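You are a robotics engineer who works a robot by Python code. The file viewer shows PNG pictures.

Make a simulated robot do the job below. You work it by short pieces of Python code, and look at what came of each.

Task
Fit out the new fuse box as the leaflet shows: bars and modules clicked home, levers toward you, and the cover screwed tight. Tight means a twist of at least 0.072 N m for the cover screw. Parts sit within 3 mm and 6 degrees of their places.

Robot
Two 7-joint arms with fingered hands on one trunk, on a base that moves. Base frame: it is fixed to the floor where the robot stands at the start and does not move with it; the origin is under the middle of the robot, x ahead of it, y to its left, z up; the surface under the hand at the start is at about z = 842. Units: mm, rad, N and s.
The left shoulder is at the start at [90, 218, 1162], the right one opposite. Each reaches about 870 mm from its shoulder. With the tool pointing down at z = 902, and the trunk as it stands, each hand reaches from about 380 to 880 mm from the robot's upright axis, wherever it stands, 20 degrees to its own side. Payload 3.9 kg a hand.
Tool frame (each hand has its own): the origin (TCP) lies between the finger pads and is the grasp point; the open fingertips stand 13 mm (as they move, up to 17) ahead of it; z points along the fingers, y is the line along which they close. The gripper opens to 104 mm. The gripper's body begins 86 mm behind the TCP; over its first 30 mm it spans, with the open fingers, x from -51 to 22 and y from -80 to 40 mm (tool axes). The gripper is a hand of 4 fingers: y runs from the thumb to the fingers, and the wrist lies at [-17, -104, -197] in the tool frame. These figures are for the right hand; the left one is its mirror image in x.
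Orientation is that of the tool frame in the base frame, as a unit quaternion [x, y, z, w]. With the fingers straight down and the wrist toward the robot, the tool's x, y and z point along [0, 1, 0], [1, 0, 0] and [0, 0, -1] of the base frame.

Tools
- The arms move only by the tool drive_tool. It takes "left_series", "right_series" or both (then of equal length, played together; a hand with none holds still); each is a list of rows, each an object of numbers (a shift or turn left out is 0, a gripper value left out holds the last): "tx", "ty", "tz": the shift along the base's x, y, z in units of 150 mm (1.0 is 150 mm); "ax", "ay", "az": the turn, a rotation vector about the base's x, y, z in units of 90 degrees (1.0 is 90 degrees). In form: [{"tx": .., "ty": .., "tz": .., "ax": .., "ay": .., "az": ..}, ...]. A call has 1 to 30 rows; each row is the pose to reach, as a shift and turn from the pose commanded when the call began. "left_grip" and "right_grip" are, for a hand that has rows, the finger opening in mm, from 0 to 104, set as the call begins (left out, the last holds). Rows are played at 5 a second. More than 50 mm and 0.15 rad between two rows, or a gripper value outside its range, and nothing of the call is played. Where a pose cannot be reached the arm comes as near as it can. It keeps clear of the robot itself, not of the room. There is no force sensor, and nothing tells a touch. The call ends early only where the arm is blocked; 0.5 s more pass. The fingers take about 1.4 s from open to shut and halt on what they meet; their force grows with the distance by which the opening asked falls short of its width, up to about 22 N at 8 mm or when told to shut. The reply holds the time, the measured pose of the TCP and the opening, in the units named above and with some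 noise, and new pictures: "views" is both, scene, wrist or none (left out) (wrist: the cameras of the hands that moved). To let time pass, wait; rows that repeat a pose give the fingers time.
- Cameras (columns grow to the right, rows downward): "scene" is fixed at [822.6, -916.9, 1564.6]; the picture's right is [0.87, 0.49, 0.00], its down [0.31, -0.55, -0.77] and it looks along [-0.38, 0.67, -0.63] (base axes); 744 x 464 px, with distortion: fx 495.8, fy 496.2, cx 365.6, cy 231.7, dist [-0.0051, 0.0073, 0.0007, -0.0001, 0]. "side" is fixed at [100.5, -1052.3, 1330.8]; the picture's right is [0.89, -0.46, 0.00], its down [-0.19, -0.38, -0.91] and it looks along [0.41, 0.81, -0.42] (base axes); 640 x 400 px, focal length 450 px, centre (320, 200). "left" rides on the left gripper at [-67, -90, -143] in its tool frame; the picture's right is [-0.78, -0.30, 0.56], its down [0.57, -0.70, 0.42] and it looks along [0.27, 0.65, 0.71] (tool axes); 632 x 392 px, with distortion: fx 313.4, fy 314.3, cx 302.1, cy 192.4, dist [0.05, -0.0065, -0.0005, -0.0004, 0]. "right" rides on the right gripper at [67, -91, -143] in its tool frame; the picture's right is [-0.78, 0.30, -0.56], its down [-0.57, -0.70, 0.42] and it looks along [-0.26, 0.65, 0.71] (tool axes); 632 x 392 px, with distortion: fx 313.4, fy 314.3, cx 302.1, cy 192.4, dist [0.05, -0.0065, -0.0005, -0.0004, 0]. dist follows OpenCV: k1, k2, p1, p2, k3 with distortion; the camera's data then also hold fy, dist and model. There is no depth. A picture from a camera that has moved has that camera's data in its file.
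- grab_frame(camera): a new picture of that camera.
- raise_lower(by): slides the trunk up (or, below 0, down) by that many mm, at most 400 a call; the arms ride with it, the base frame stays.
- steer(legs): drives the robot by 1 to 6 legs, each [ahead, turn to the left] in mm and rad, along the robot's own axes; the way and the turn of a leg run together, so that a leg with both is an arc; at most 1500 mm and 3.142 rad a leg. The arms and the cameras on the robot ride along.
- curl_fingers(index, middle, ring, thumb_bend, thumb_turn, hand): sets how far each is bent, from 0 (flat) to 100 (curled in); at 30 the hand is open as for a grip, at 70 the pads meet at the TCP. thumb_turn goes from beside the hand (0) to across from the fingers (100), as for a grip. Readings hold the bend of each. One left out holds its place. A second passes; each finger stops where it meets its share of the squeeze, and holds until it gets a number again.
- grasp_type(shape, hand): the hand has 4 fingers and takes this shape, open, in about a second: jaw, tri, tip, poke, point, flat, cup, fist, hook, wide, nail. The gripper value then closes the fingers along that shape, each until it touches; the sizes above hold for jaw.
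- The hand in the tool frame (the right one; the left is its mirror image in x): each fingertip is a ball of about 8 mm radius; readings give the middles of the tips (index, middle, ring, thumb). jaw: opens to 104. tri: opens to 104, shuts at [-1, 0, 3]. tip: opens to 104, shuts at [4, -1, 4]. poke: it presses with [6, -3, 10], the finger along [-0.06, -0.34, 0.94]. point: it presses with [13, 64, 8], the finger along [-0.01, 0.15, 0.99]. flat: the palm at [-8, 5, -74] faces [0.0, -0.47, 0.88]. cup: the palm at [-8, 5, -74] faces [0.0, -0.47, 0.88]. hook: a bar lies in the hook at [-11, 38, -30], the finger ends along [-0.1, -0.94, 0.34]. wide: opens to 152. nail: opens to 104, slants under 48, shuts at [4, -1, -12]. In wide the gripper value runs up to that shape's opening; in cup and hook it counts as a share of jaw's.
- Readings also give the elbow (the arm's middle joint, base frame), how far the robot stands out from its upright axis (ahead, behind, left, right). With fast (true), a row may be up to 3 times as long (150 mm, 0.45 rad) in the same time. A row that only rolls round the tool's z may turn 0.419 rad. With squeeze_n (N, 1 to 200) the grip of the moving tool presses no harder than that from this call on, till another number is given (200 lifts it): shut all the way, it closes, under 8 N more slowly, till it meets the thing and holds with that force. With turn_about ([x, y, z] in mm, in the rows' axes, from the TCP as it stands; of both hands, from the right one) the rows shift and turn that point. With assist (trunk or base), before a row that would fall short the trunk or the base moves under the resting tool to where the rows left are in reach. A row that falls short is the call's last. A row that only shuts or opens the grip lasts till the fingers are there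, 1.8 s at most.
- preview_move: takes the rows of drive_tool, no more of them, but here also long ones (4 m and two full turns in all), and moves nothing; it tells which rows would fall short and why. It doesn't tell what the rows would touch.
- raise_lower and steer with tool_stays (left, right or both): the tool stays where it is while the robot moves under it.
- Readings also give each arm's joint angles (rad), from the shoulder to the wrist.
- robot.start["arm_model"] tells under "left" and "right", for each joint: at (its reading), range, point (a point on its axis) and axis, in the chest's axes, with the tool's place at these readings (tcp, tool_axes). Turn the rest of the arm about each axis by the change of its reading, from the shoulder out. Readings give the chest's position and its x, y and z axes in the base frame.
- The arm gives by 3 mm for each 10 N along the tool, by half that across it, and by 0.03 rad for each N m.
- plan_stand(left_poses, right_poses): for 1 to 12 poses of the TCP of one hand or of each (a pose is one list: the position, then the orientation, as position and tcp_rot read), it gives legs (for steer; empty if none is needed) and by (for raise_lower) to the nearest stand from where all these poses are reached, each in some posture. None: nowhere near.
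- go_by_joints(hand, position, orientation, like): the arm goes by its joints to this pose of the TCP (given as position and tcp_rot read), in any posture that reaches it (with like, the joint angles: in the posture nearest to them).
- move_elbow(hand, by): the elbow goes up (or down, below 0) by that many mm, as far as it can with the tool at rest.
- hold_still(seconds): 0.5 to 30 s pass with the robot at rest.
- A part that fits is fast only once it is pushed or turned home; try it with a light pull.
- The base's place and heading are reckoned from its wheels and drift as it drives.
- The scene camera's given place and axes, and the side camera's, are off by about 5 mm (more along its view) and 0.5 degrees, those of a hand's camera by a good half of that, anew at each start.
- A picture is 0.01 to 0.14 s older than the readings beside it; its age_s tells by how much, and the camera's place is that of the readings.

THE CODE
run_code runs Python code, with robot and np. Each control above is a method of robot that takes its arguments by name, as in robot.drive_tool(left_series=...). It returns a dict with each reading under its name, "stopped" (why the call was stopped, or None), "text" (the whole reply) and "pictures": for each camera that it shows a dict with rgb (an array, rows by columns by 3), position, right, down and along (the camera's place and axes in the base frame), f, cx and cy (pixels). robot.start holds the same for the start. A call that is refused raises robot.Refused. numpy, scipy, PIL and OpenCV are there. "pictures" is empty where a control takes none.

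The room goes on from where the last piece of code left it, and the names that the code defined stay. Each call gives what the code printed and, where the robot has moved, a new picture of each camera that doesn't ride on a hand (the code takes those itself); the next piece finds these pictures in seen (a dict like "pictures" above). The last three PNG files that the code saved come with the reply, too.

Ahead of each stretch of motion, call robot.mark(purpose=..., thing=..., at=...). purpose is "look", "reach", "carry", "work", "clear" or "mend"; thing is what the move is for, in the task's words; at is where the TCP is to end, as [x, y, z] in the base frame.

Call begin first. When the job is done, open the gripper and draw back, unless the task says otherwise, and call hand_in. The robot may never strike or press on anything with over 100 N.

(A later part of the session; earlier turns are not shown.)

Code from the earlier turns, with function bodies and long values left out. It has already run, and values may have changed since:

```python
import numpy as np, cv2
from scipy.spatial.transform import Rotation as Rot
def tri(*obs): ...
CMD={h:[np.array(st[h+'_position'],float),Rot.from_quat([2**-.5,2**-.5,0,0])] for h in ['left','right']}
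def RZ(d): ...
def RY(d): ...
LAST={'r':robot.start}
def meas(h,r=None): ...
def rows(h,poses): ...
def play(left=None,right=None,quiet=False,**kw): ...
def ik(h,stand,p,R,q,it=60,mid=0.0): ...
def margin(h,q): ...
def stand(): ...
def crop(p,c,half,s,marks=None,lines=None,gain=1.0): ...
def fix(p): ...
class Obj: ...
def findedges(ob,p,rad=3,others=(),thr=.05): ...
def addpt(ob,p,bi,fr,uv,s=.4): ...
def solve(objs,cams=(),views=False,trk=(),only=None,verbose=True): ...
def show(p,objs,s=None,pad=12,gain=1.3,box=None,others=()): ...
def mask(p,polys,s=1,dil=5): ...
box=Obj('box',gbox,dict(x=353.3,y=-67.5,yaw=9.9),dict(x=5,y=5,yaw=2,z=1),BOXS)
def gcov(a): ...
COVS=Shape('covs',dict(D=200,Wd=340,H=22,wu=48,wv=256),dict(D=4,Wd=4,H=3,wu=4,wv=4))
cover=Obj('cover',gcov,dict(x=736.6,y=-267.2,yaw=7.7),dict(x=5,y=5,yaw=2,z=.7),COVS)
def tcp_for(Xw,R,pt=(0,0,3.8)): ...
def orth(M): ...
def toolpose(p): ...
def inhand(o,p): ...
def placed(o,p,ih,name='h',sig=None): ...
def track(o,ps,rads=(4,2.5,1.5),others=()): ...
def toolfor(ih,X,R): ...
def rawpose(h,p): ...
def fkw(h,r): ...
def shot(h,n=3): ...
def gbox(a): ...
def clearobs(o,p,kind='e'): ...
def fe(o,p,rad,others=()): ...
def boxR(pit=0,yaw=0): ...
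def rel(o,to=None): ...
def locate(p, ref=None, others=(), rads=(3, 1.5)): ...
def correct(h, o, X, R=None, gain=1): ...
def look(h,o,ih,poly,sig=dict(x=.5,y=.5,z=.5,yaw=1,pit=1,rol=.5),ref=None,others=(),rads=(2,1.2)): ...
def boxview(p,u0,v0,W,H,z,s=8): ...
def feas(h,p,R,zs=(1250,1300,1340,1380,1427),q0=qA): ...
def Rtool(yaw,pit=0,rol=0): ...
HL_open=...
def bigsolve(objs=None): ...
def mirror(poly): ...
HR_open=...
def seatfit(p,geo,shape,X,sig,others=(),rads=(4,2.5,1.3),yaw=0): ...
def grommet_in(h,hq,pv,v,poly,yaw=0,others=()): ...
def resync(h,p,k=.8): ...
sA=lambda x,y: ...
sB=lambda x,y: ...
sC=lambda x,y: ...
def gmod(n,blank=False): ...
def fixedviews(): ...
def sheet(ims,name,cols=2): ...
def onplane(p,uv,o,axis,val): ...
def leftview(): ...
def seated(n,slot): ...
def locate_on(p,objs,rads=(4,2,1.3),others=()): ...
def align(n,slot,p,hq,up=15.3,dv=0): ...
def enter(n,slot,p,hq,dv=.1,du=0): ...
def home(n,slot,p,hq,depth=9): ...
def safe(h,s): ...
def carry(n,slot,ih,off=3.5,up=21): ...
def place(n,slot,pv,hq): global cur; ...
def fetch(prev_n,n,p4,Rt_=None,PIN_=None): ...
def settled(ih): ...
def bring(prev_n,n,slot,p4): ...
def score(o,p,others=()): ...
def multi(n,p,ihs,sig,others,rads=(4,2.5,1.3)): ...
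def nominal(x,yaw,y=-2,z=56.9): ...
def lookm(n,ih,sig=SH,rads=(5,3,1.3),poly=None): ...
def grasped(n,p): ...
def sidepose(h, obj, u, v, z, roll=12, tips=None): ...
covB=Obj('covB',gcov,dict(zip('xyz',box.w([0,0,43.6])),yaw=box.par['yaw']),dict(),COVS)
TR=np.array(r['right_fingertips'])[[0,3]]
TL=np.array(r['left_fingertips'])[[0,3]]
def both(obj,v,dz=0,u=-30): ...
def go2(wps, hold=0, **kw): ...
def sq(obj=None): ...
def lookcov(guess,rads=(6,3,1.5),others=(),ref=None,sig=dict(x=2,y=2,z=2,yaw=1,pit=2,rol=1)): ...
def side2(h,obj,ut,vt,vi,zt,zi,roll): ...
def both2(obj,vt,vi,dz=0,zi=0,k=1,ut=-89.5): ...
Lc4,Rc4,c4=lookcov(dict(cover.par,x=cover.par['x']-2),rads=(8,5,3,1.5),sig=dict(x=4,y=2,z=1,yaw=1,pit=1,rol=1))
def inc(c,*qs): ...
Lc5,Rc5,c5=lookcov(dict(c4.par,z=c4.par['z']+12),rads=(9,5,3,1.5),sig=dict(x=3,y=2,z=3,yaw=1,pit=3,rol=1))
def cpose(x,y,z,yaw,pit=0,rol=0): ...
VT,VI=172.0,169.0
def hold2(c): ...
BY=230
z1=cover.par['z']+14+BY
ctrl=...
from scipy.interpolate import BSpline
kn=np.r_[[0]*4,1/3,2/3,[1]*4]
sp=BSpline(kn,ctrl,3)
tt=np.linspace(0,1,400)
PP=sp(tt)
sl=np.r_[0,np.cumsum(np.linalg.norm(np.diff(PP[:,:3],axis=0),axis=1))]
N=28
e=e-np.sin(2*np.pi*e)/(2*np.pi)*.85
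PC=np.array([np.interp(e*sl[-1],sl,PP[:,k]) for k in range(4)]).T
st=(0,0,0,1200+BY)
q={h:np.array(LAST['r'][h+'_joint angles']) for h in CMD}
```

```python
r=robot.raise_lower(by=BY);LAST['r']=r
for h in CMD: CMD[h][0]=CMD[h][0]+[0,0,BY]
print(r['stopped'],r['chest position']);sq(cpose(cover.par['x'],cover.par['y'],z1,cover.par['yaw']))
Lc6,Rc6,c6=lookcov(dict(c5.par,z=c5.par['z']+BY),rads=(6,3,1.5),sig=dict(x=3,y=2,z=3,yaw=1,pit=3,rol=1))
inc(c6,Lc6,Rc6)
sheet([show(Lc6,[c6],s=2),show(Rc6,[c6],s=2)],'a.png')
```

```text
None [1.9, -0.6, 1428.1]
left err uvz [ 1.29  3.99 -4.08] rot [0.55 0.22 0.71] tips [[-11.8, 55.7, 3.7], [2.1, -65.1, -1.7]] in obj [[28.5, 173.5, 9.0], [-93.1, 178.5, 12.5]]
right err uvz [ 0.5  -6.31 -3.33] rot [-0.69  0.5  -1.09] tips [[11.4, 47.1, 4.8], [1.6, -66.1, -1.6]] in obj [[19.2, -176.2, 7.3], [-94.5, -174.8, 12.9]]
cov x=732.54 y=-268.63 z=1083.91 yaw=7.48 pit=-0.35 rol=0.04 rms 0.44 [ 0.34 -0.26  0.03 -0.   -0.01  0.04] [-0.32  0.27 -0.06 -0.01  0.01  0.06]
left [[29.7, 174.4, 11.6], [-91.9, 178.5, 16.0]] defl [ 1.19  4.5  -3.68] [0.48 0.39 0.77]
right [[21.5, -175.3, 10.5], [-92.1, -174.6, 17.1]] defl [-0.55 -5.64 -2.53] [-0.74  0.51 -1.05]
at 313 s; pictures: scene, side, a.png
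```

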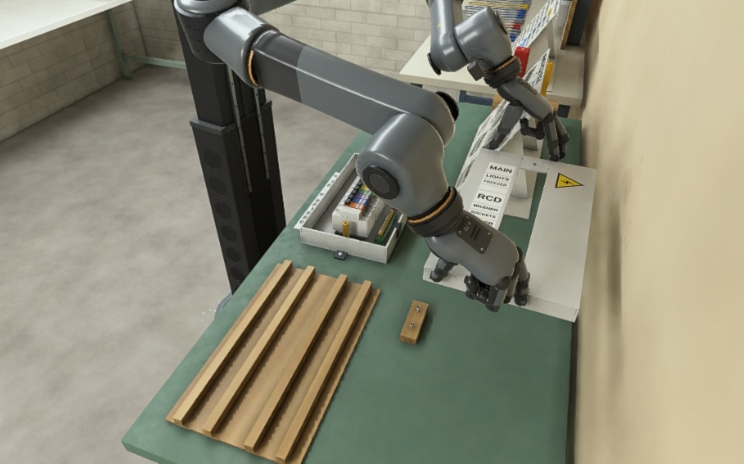

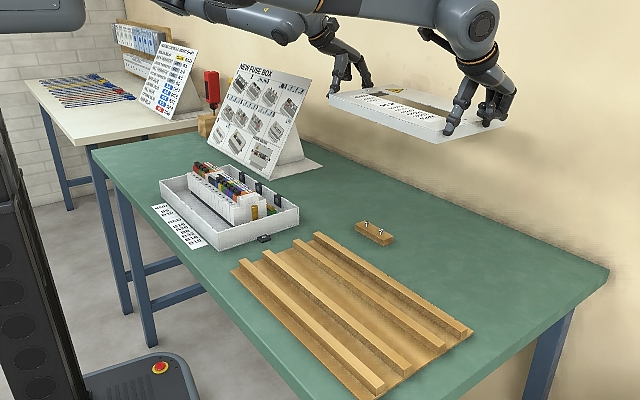

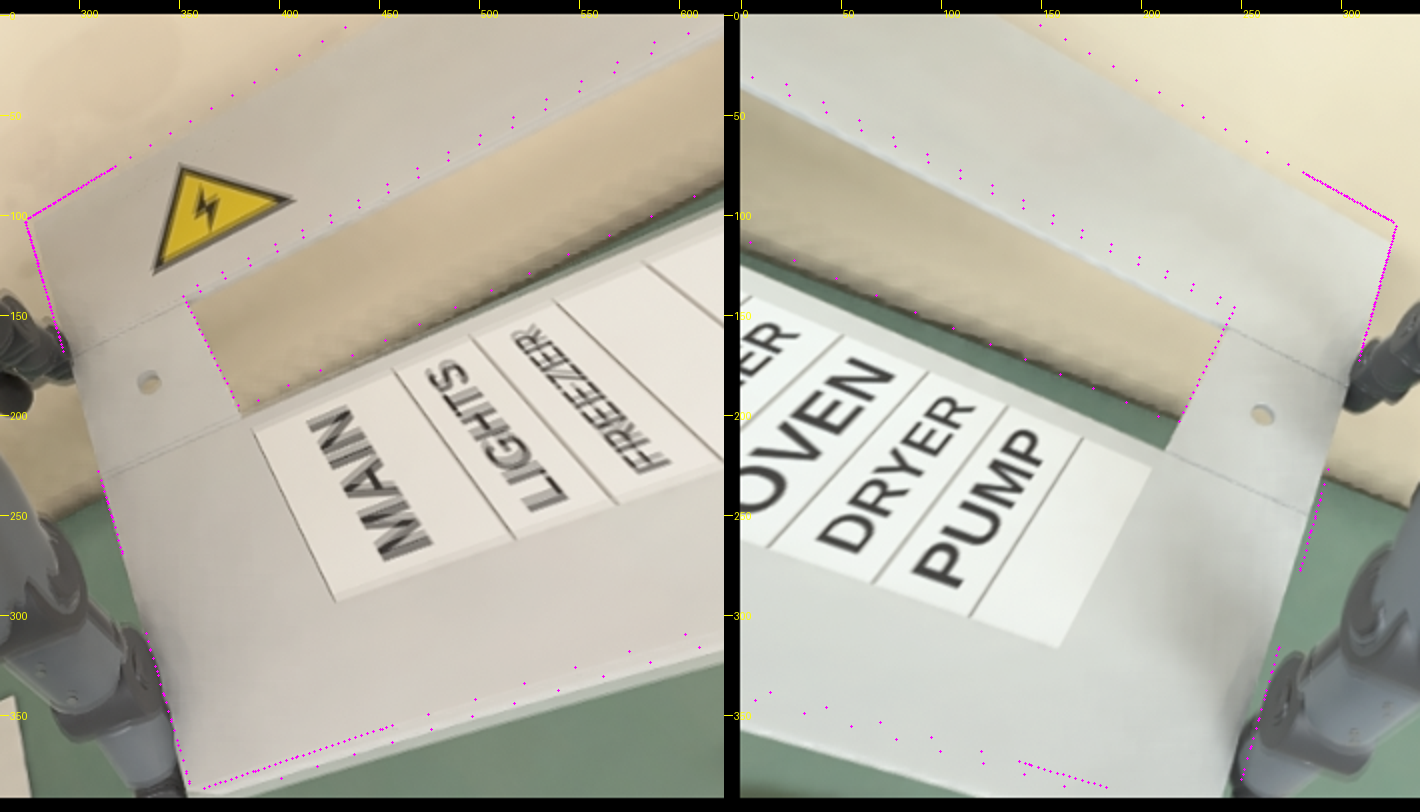

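```python
a=robot.grab_frame(camera='right');print(list(a.keys()));print(a['text'][:700])
r=robot.hold_still(seconds=.5);LAST['r']=r
print(r['time_s'],r['left_fingertips'],r['right_fingertips'],r['left_bend'],r['right_bend']);sq(cpose(cover.par['x'],cover.par['y'],z1,cover.par['yaw']))
Lc7,Rc7=shot('left',1),shot('right',1)
print(np.abs(Rc7['rgb'].astype(int)-a['pictures']['right']['rgb']).mean())
sheet([crop(Lc7,(316,196),(316,196),2),crop(Rc7,(316,196),(316,196),2)],'a.png',cols=1)
```

```text
['stopped', 'text', 'taken', 'pictures']
taken
315.5 [[-11.4, 49.9, 4.8], [10.6, 60.4, 4.0], [29.7, -7.1, -53.7], [-0.4, -65.7, -2.7]] [[10.9, 48.6, 5.8], [-10.3, -3.2, -45.7], [-29.1, -7.6, -53.9], [-1.0, -60.4, -0.1]] [36.0, 30.0, 95.0, 11.0, 97.0] [38.0, 93.0, 95.0, 40.0, 98.0]
left err uvz [ 0.96  4.54 -3.58] rot [0.64 0.32 0.87] tips [[-11.4, 49.9, 4.8], [-0.4, -65.7, -2.7]] in obj [[22.3, 174.0, 8.3], [-93.8, 176.5, 14.5]]
right err uvz [ 0.55 -5.91 -1.73] rot [-0.54  0.46 -0.85] tips [[10.9, 48.6, 5.8], [-1.0, -60.4, -0.1]] in obj [[20.7, -176.1, 7.8], [-89.0, -177.6, 12.5]]
9.147660488245931
at 316 s; pictures: scene, side, a.png
```

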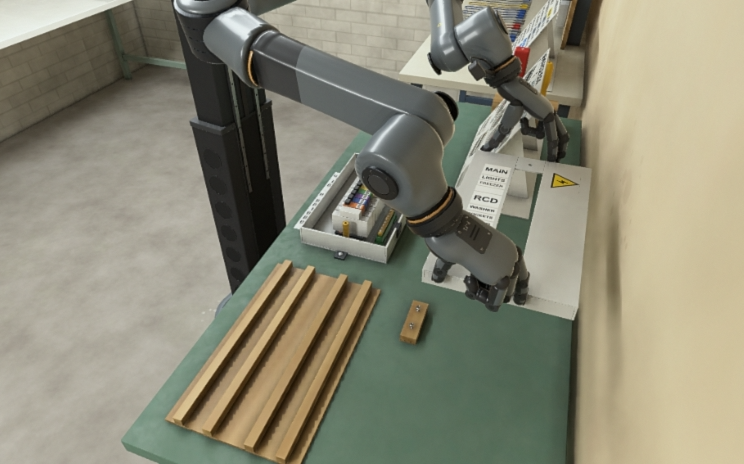

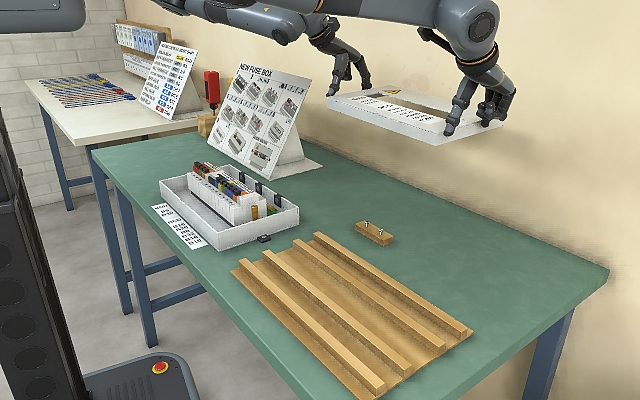

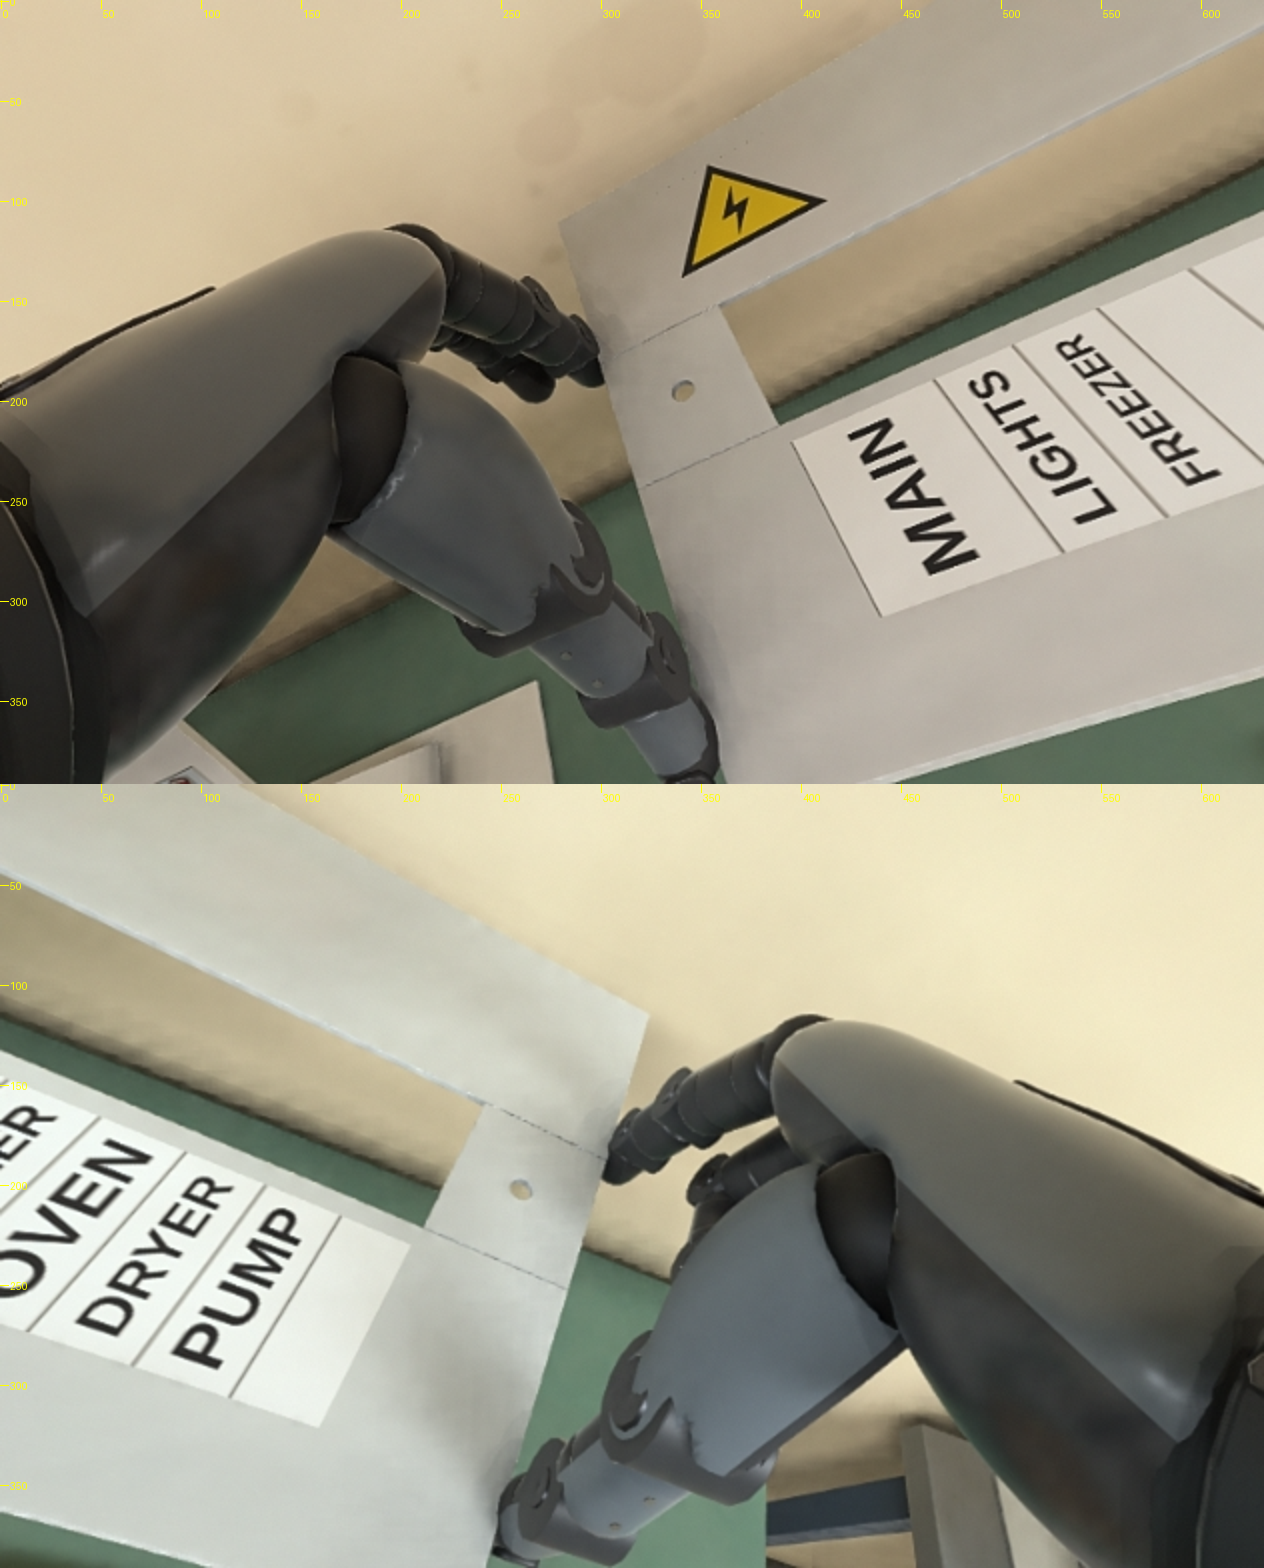

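```python
PC2=PC.copy();PC2[:,0]+=11*e;PC2[:,1]+=2*e
sL=[];sR=[]
for c in PC2:
    P=hold2(cpose(*c));sL.append(P['left']);sR.append(P['right'])
robot.mark(purpose='carry',thing='cover',at=sR[-1][0].tolist())
r=play(left=sL,right=sR,quiet=True);cn=cpose(*PC2[-1]);print(r['time_s'],r['left_bend'],r['right_bend'],r['chest position']);sq(cn)
Lc8,Rc8=shot('left',1),shot('right',1)
sheet([crop(Lc8,(316,196),(316,196),2),crop(Rc8,(316,196),(316,196),2)],'a.png',cols=1)
```

```text
322.5 [37.0, 30.0, 95.0, 30.0, 98.0] [37.0, 93.0, 95.0, 35.0, 98.0] [0.3, 1.0, 1429.4]
left err uvz [ 0.19  5.8  -2.7 ] rot [0.44 0.02 1.41] tips [[-11.4, 49.9, 4.8], [0.0, -60.6, 0.8]] in obj [[21.7, 175.7, 9.4], [-89.5, 177.5, 11.5]]
right err uvz [ 2.98 -5.67 -0.75] rot [-0.42 -0.02 -1.28] tips [[10.8, 49.2, 5.0], [0.5, -59.7, 0.7]] in obj [[23.8, -176.5, 10.0], [-85.7, -175.3, 12.5]]
at 323 s; pictures: scene, side, a.png
```

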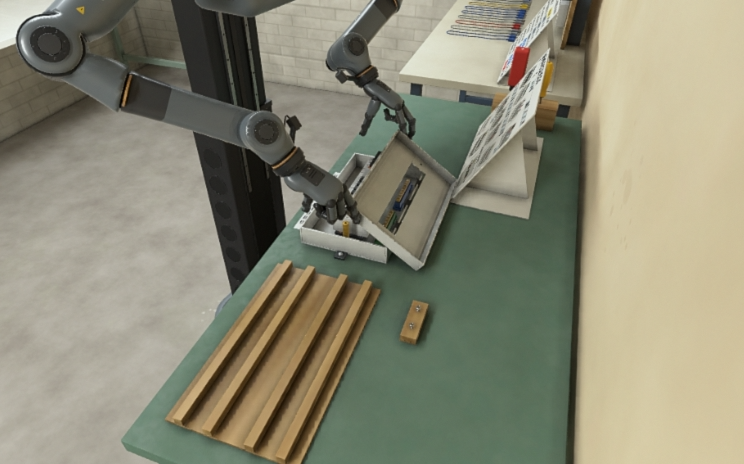

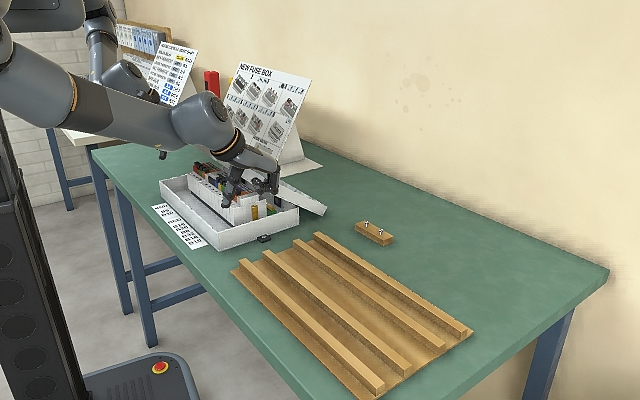

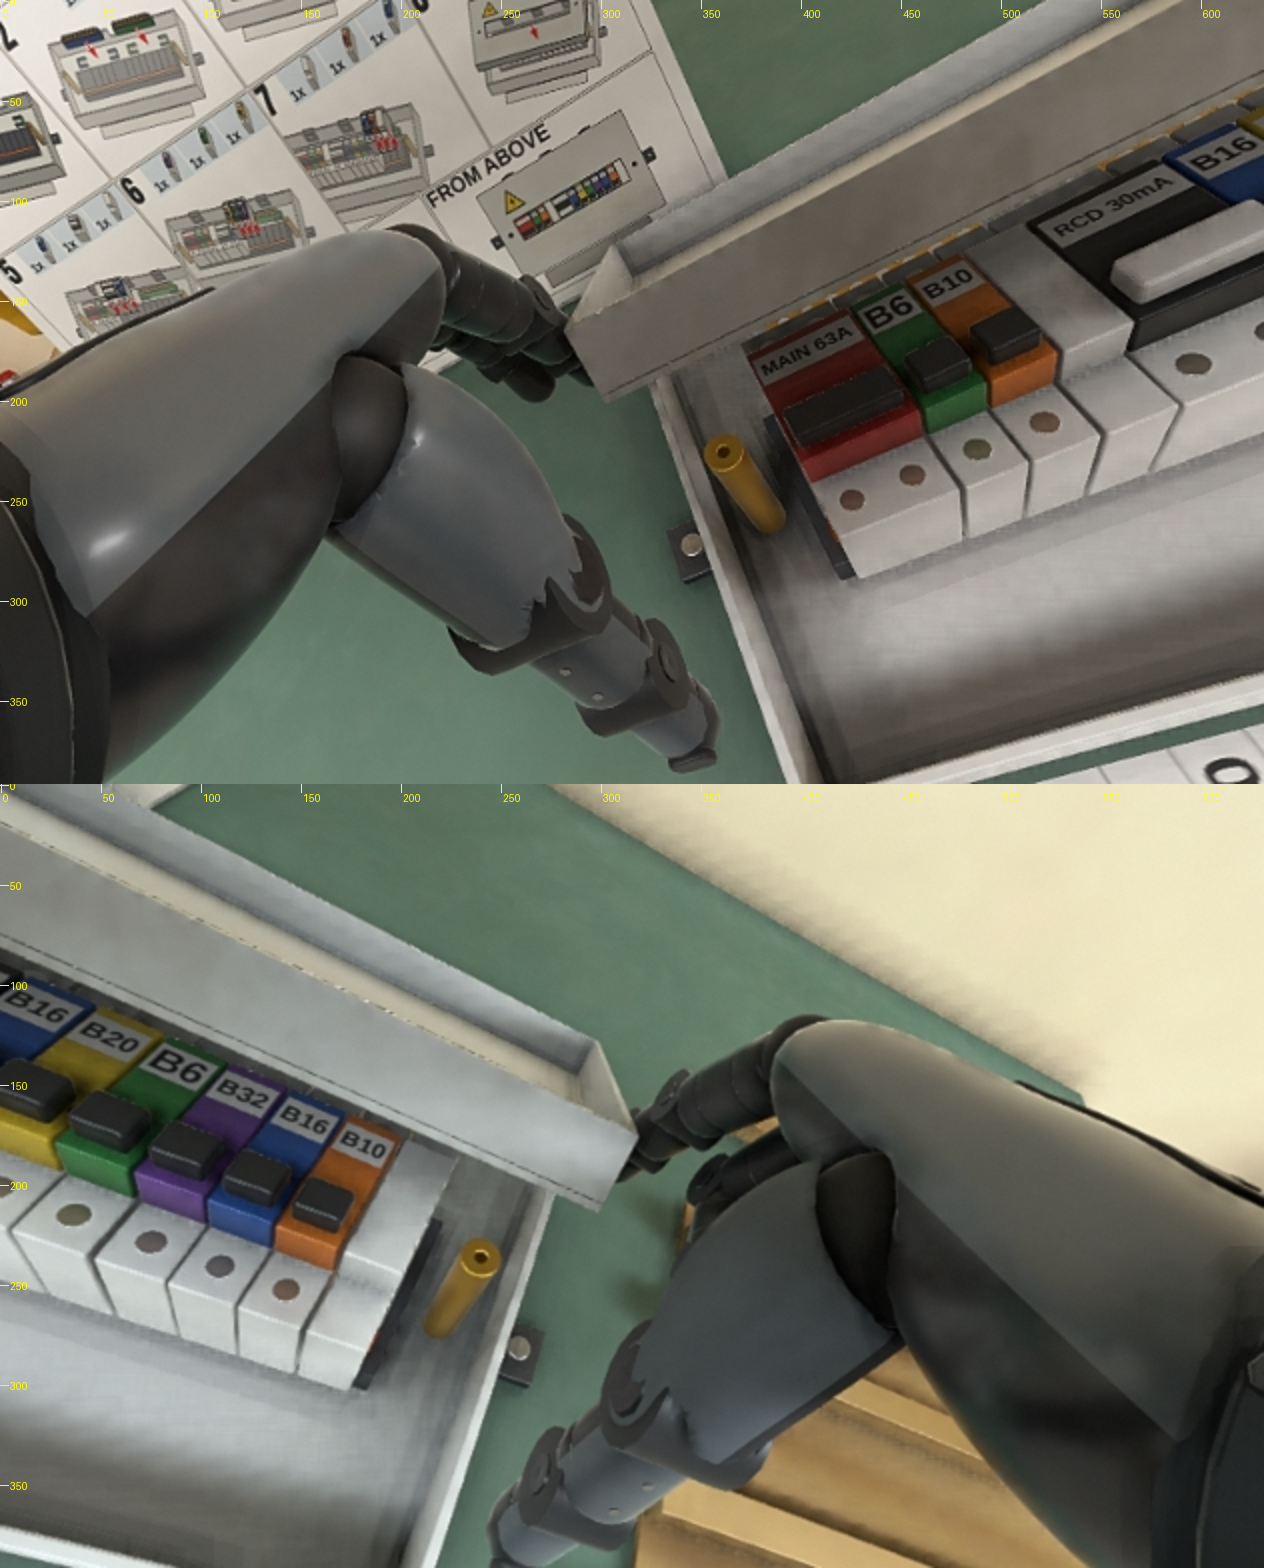

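```python
Sm,Dm=dict(seen['scene']),dict(seen['side']);Sm['hand']='scene';Dm['hand']='side'
fS,fD,fL,fR=fix(Sm),fix(Dm),fix(Lc8),fix(Rc8)
sheet([crop(Sm,(400,190),(90,90),5),crop(Dm,(270,195),(80,60),6)],'a.png')
print('corners',tri((fS,(417.5,270)),(fD,(322,216))),tri((fS,(400,130)),(fL,(282.5,160))),tri((fS,(351,219)),(fR,(319,176))))
```

```text
corners (array([ 546.98, -204.97,  841.4 ]), [0.5, 0.5]) (array([348.05, 100.84, 975.47]), [1.3, 1.3]) (array([ 414.95, -242.63,  956.12]), [6.2, 6.2])
at 323 s; pictures: a.png
```

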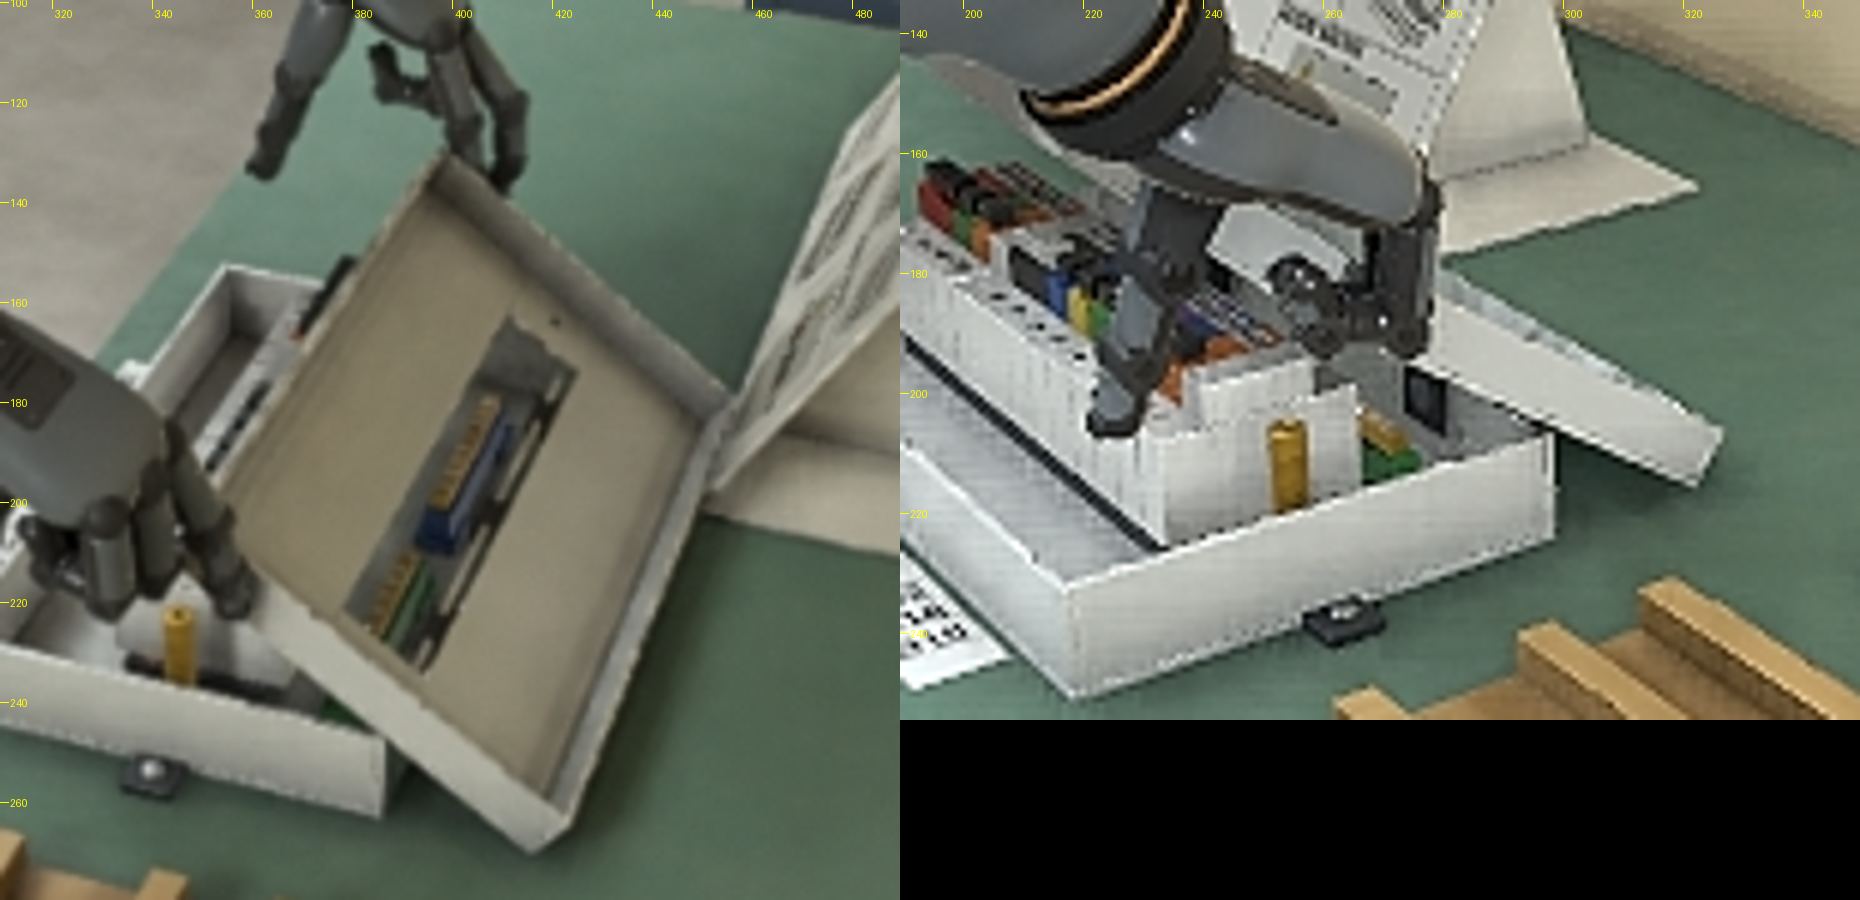

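```python
Sm,Dm=fixedviews();Lm,Rm=shot('left',3),shot('right',3);mask(Lm,[HL_open],2,5);mask(Rm,[HR_open],2,5)
cm=Obj('cm',gcov,dict(x=0,y=0,z=0,yaw=9.8,pit=-146,rol=0),dict(x=6,y=6,z=6,yaw=3,pit=4,rol=3),COVS)
o_=np.array([547,-205,842.])-cm.w([-100,-170,25]);cm=Obj('cm',gcov,dict(x=o_[0],y=o_[1],z=o_[2],yaw=9.8,pit=-146,rol=0),dict(x=6,y=6,z=6,yaw=3,pit=4,rol=3),COVS)
def cp(o,p,loc,uv,s=1):
    B=o.boxes()[0];addpt(o,p,0,(np.array(loc,float)-B[:,0])/(B[:,1]-B[:,0]),uv,s)
for p_,loc,uv in[(Sm,[-100,-170,25],(416.3,270.3)),(Sm,[-100,-170,0],(424,264.5)),(Sm,[100,170,0],(398.5,130)),(Dm,[-100,-170,25],(322.3,215.6)),(Dm,[-100,-170,0],(326.6,206.5)),(Rm,[100,-170,0],(319,176)),(Rm,[100,-170,25],(299,213)),(Rm,[-100,-170,0],(298.5,128)),(Lm,[100,170,0],(282.5,160)),(Lm,[100,170,25],(304,200)),(Lm,[-100,170,0],(307,119))]: cp(cm,p_,loc,uv)
sv=COVS.sig;COVS.sig={}
solve([cm],views=True);print(cm)
for rad in(3,1.5):
    for q in(Lm,Rm): findedges(cm,q,rad,[box])
    solve([cm],views=True);print(cm)
COVS.sig=sv
inc(cm,Lm,Rm)
for a_ in(-100,100):
    for b_ in(-170,170): print(a_,b_,cm.w([a_,b_,0]).round(1),cm.w([a_,b_,24.9]).round(1),'box',box.loc(cm.w([a_,b_,24.9])).round(1))
print('box rear wall top in cover',cm.loc(box.w([99.8,-168,43.6])),cm.loc(box.w([99.8,168,43.6])),'grommet',cm.loc(box.w([104,0,43.6])),'nose',cm.loc(box.w([22,0,81])),'shoulder',cm.loc(box.w([41,0,64.6])))
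sheet([show(Lm,[cm],s=2,box=(230,0,632,260)),show(Rm,[cm],s=2,box=(0,0,400,260)),show(Sm,[cm],s=4),crop(Sm,(495,130),(70,100),3,marks=[[515,53,842],[664,78,1103],[596,492,1106]])],'a.png')
```

```text
rms 0.61 40
cm x=451.97 y=-54.03 z=922.55 yaw=9.39 pit=-145.57 rol=-0.16
rms 0.53 385
cm x=451.03 y=-53.45 z=923.10 yaw=9.66 pit=-145.15 rol=0.01
rms 0.37 381
cm x=451.01 y=-53.42 z=923.08 yaw=9.73 pit=-145.15 rol=-0.02
left [[65.9, 176.0, 22.3], [158.4, 177.4, 84.0]] defl [-1.02  4.76  1.2 ] [0.49 0.2  1.53]
right [[65.8, -175.7, 21.0], [157.3, -174.4, 81.1]] defl [-0.67 -5.9  -1.53] [-0.49  0.14 -1.37]
-100 -170 [ 560.6 -207.1  865.9] [ 546.6 -209.5  845.5] box [ 167.2 -171.1    2.8]
-100 170 [503.2 128.  866. ] [489.2 125.6 845.6] box [167.5 168.9   2.9]
100 -170 [ 398.8 -234.9  980.2] [ 384.8 -237.3  959.7] box [   3.1 -171.   117.1]
100 170 [341.4 100.3 980.3] [327.4  97.9 959.8] box [  3.3 169.  117.2]
box rear wall top in cover [ -21.36 -166.9    29.93] [-21.21 169.1   30.17] grommet [-24.73   1.1   27.65] nose [63.93  1.05 43.81] shoulder [38.97  1.06 46.41]
at 329 s; pictures: a.png
```

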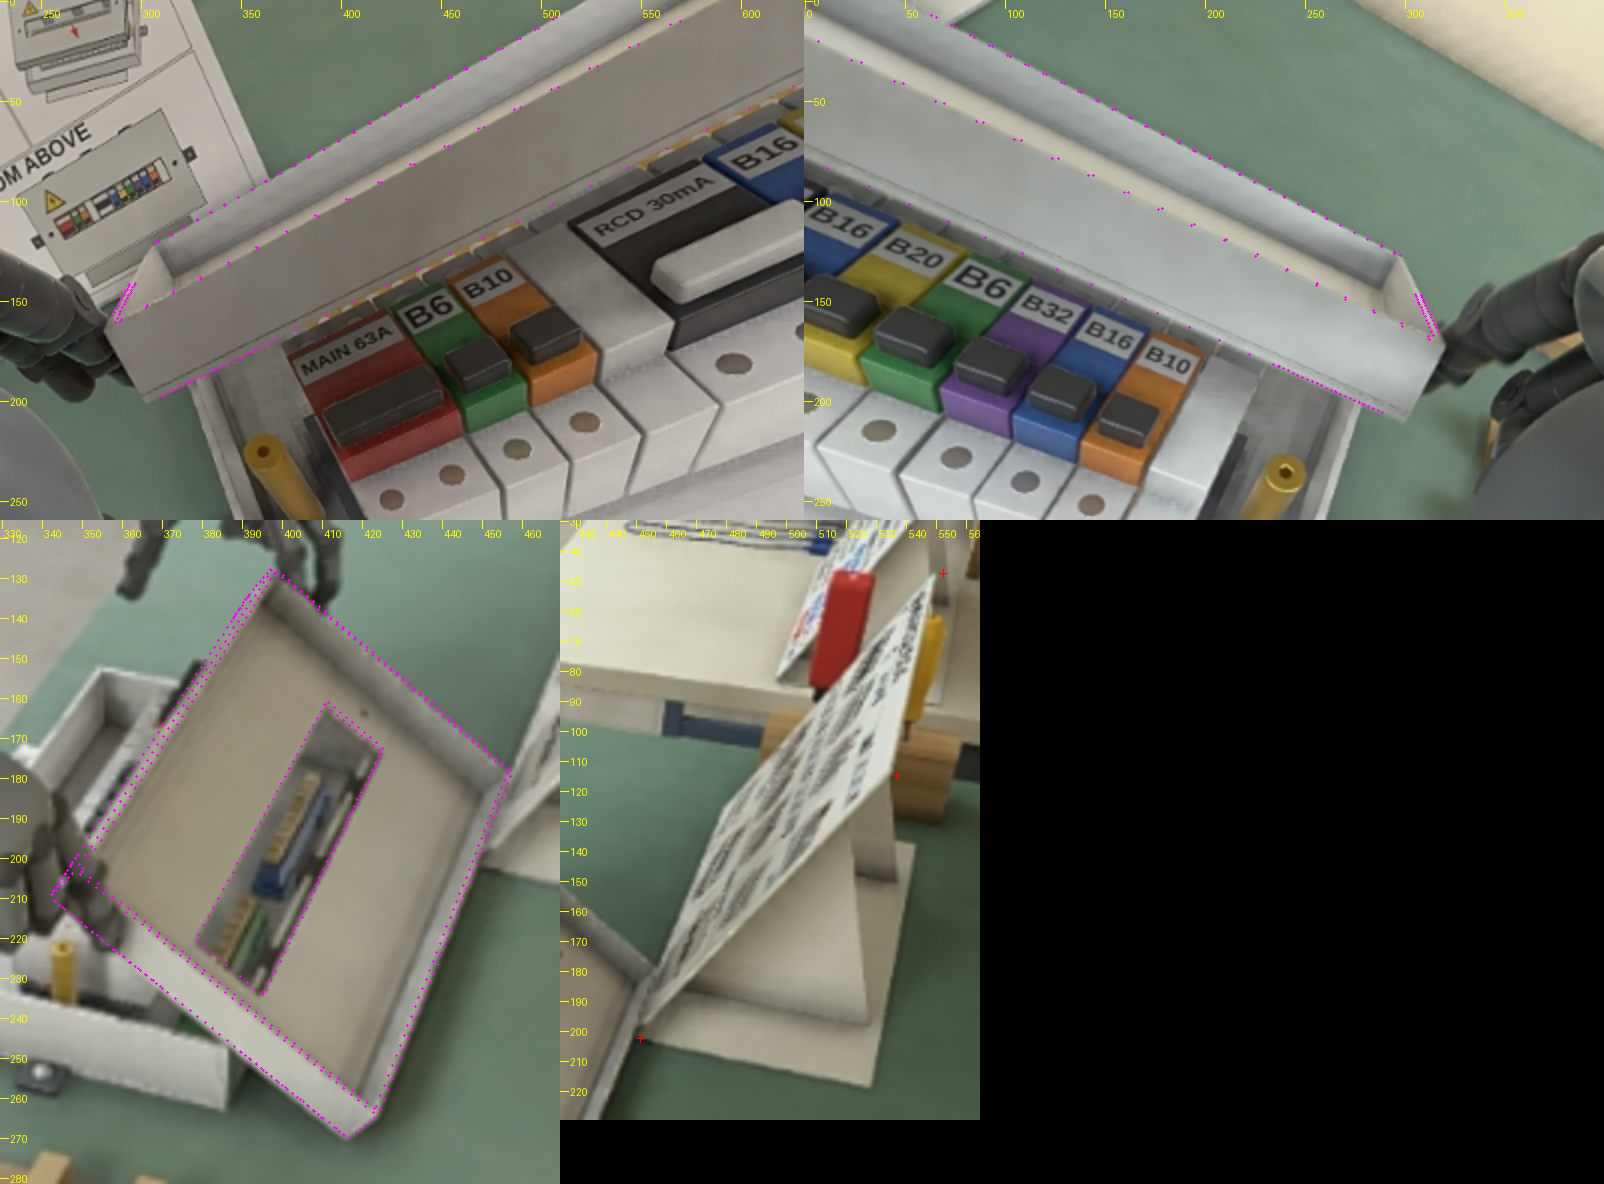

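```python
Bt,BR=box.T()
piv=np.mean([toolpose(q)[0]+toolpose(q)[1].apply(q['tips'][0]) for q in(Lm,Rm)],0);pb=box.loc(piv);print(pb)
a_,b_=165.85,3.25
ph0=np.arcsin((pb[2]+.3)/np.hypot(a_,b_))-np.arctan2(b_,a_);ul0=pb[0]+a_*np.cos(ph0)-b_*np.sin(ph0);print(np.degrees(ph0),ul0)
N=18;t=np.arange(1,N+1)/N;t=t-np.sin(2*np.pi*t)/(2*np.pi)*.7
ph=ph0+(np.pi/2-ph0)*t;k=np.clip((ph-ph0-np.radians(3))/(np.radians(63)-ph0-np.radians(3)),0,1);ul=ul0+(141-ul0)*k
U=ul-a_*np.cos(ph)+b_*np.sin(ph);Z=a_*np.sin(ph)+b_*np.cos(ph)-.3-.8*np.clip((ph-np.radians(60))/np.radians(10),0,1)
print('gap to grommets',((ul-104)*np.sin(ph)-43.9*np.cos(ph)).round(1))
ss={h:[(CMD[h][0]+BR@np.array([u-pb[0],0,z-pb[2]]),CMD[h][1]) for u,z in zip(U,Z)] for h in CMD}
for h in ss:
    q=np.array(LAST['r'][h+'_joint angles']);o=[]
    for p_,R_ in ss[h]: q,er=ik(h,stand(),p_,R_,q,30,.1);o.append(round(margin(h,q),2) if er<3e-3 else None)
    print(h,o,q)
print(robot.preview_move(left_series=rows('left',ss['left']),right_series=rows('right',ss['right']))['text'])
```

```text
[ 33.09  -0.92 100.28]
36.203683220721516 165.0025644211902
gap to grommets [ 1.8  3.4  5.1  6.5  8.1  9.8 11.3 12.4 13.1 18.  22.5 26.4 29.6 32.2 34.  35.3 36.3 37. ]
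left [np.float64(0.32), np.float64(0.32), np.float64(0.32), np.float64(0.31), np.float64(0.3), np.float64(0.28), np.float64(0.26), np.float64(0.25), np.float64(0.24), np.float64(0.24), np.float64(0.25), np.float64(0.26), np.float64(0.27), np.float64(0.28), np.float64(0.3), np.float64(0.31), np.float64(0.31), np.float64(0.32)] [-0.16  0.62 -0.8   2.19 -0.25 -1.24  1.28]
right [np.float64(0.39), np.float64(0.39), np.float64(0.38), np.float64(0.37), np.float64(0.35), np.float64(0.34), np.float64(0.32), np.float64(0.31), np.float64(0.3), np.float64(0.31), np.float64(0.32), np.float64(0.34), np.float64(0.35), np.float64(0.37), np.float64(0.38), np.float64(0.39), np.float64(0.4), np.float64(0.41)] [ 0.11  1.24 -0.84  2.11  0.32 -0.66  1.2 ]
every row is in reach
left fingertips at the last pose, as now bent (base frame): [[465.0, 121.0, 1008.0], [469.0, 145.0, 1006.0], [398.0, 156.0, 1060.0], [355.0, 106.0, 1011.0]]
right fingertips at the last pose, as now bent (base frame): [[524.0, -211.0, 1008.0], [473.0, -247.0, 1054.0], [472.0, -267.0, 1058.0], [415.0, -232.0, 1010.0]]
at 331 s; pictures: scene, side
```

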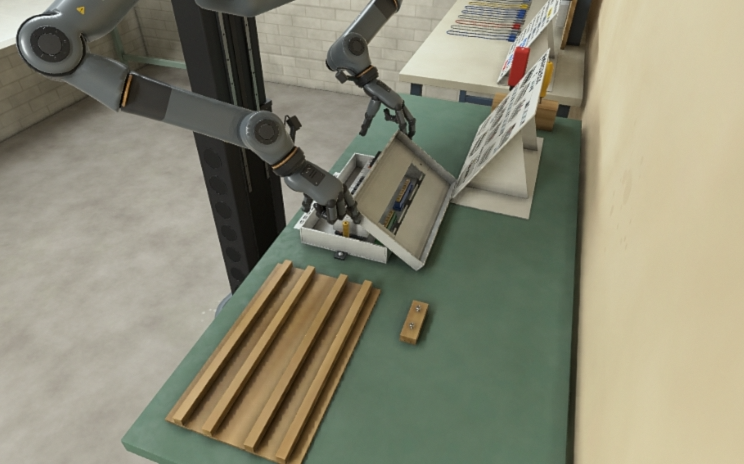

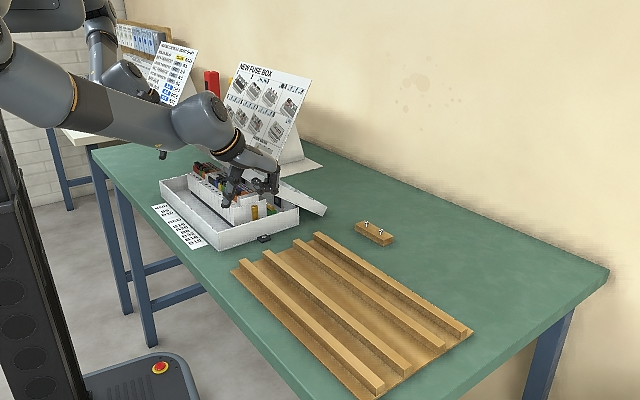

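```python
robot.mark(purpose='mend',thing='cover',at=ss['right'][-1][0].tolist())
r=play(left=ss['left'],right=ss['right'],quiet=True);print(r['time_s'],r['left_bend'],r['right_bend'])
def covat(pu,pz,piv,pit,yaw=None,**sig):
    # cover whose point (pu,0,pz) lies at piv
    yaw=box.par['yaw'] if yaw is None else yaw
    o=np.array(piv)-(RZ(yaw)*RY(pit)).apply([pu,0,pz]);return dict(x=o[0],y=o[1],z=o[2],yaw=yaw,pit=pit,rol=0)
def pivot(): return np.mean([meas(h)[0]+meas(h)[1].apply(LAST['r'][h+'_fingertips'][0]) for h in CMD],0)
g=covat(65.85,21.6,pivot(),-90);cs=Obj('c',gcov,g,dict(),COVS);sq(cs)
Ls,Rs=shot('left',2),shot('right',2);mask(Ls,[HL_open],2,5);mask(Rs,[HR_open],2,5);Ss,Ds=fixedviews()
sheet([show(Ls,[cs],s=2,box=(232,0,632,392),others=[box]),show(Rs,[cs],s=2,box=(0,0,400,392),others=[box]),show(Ss,[cs],s=3),show(Ds,[cs],s=4)],'a.png')
```

```text
335.5 [39.0, 30.0, 95.0, 30.0, 98.0] [37.0, 93.0, 95.0, 34.0, 98.0]
left err uvz [-0.66  5.01 -0.32] rot [ 1.44 -0.3  -0.42] tips [[-10.8, 47.9, 4.8], [0.0, -60.6, 0.8]] in obj [[66.5, 175.7, 22.6], [68.0, 177.0, 131.7]]
right err uvz [-0.11 -5.2  -1.09] rot [-1.34  0.17  0.55] tips [[10.8, 49.2, 5.0], [0.5, -59.7, 0.7]] in obj [[65.2, -175.7, 20.6], [68.1, -174.4, 130.0]]
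at 340 s; pictures: scene, side, a.png
```

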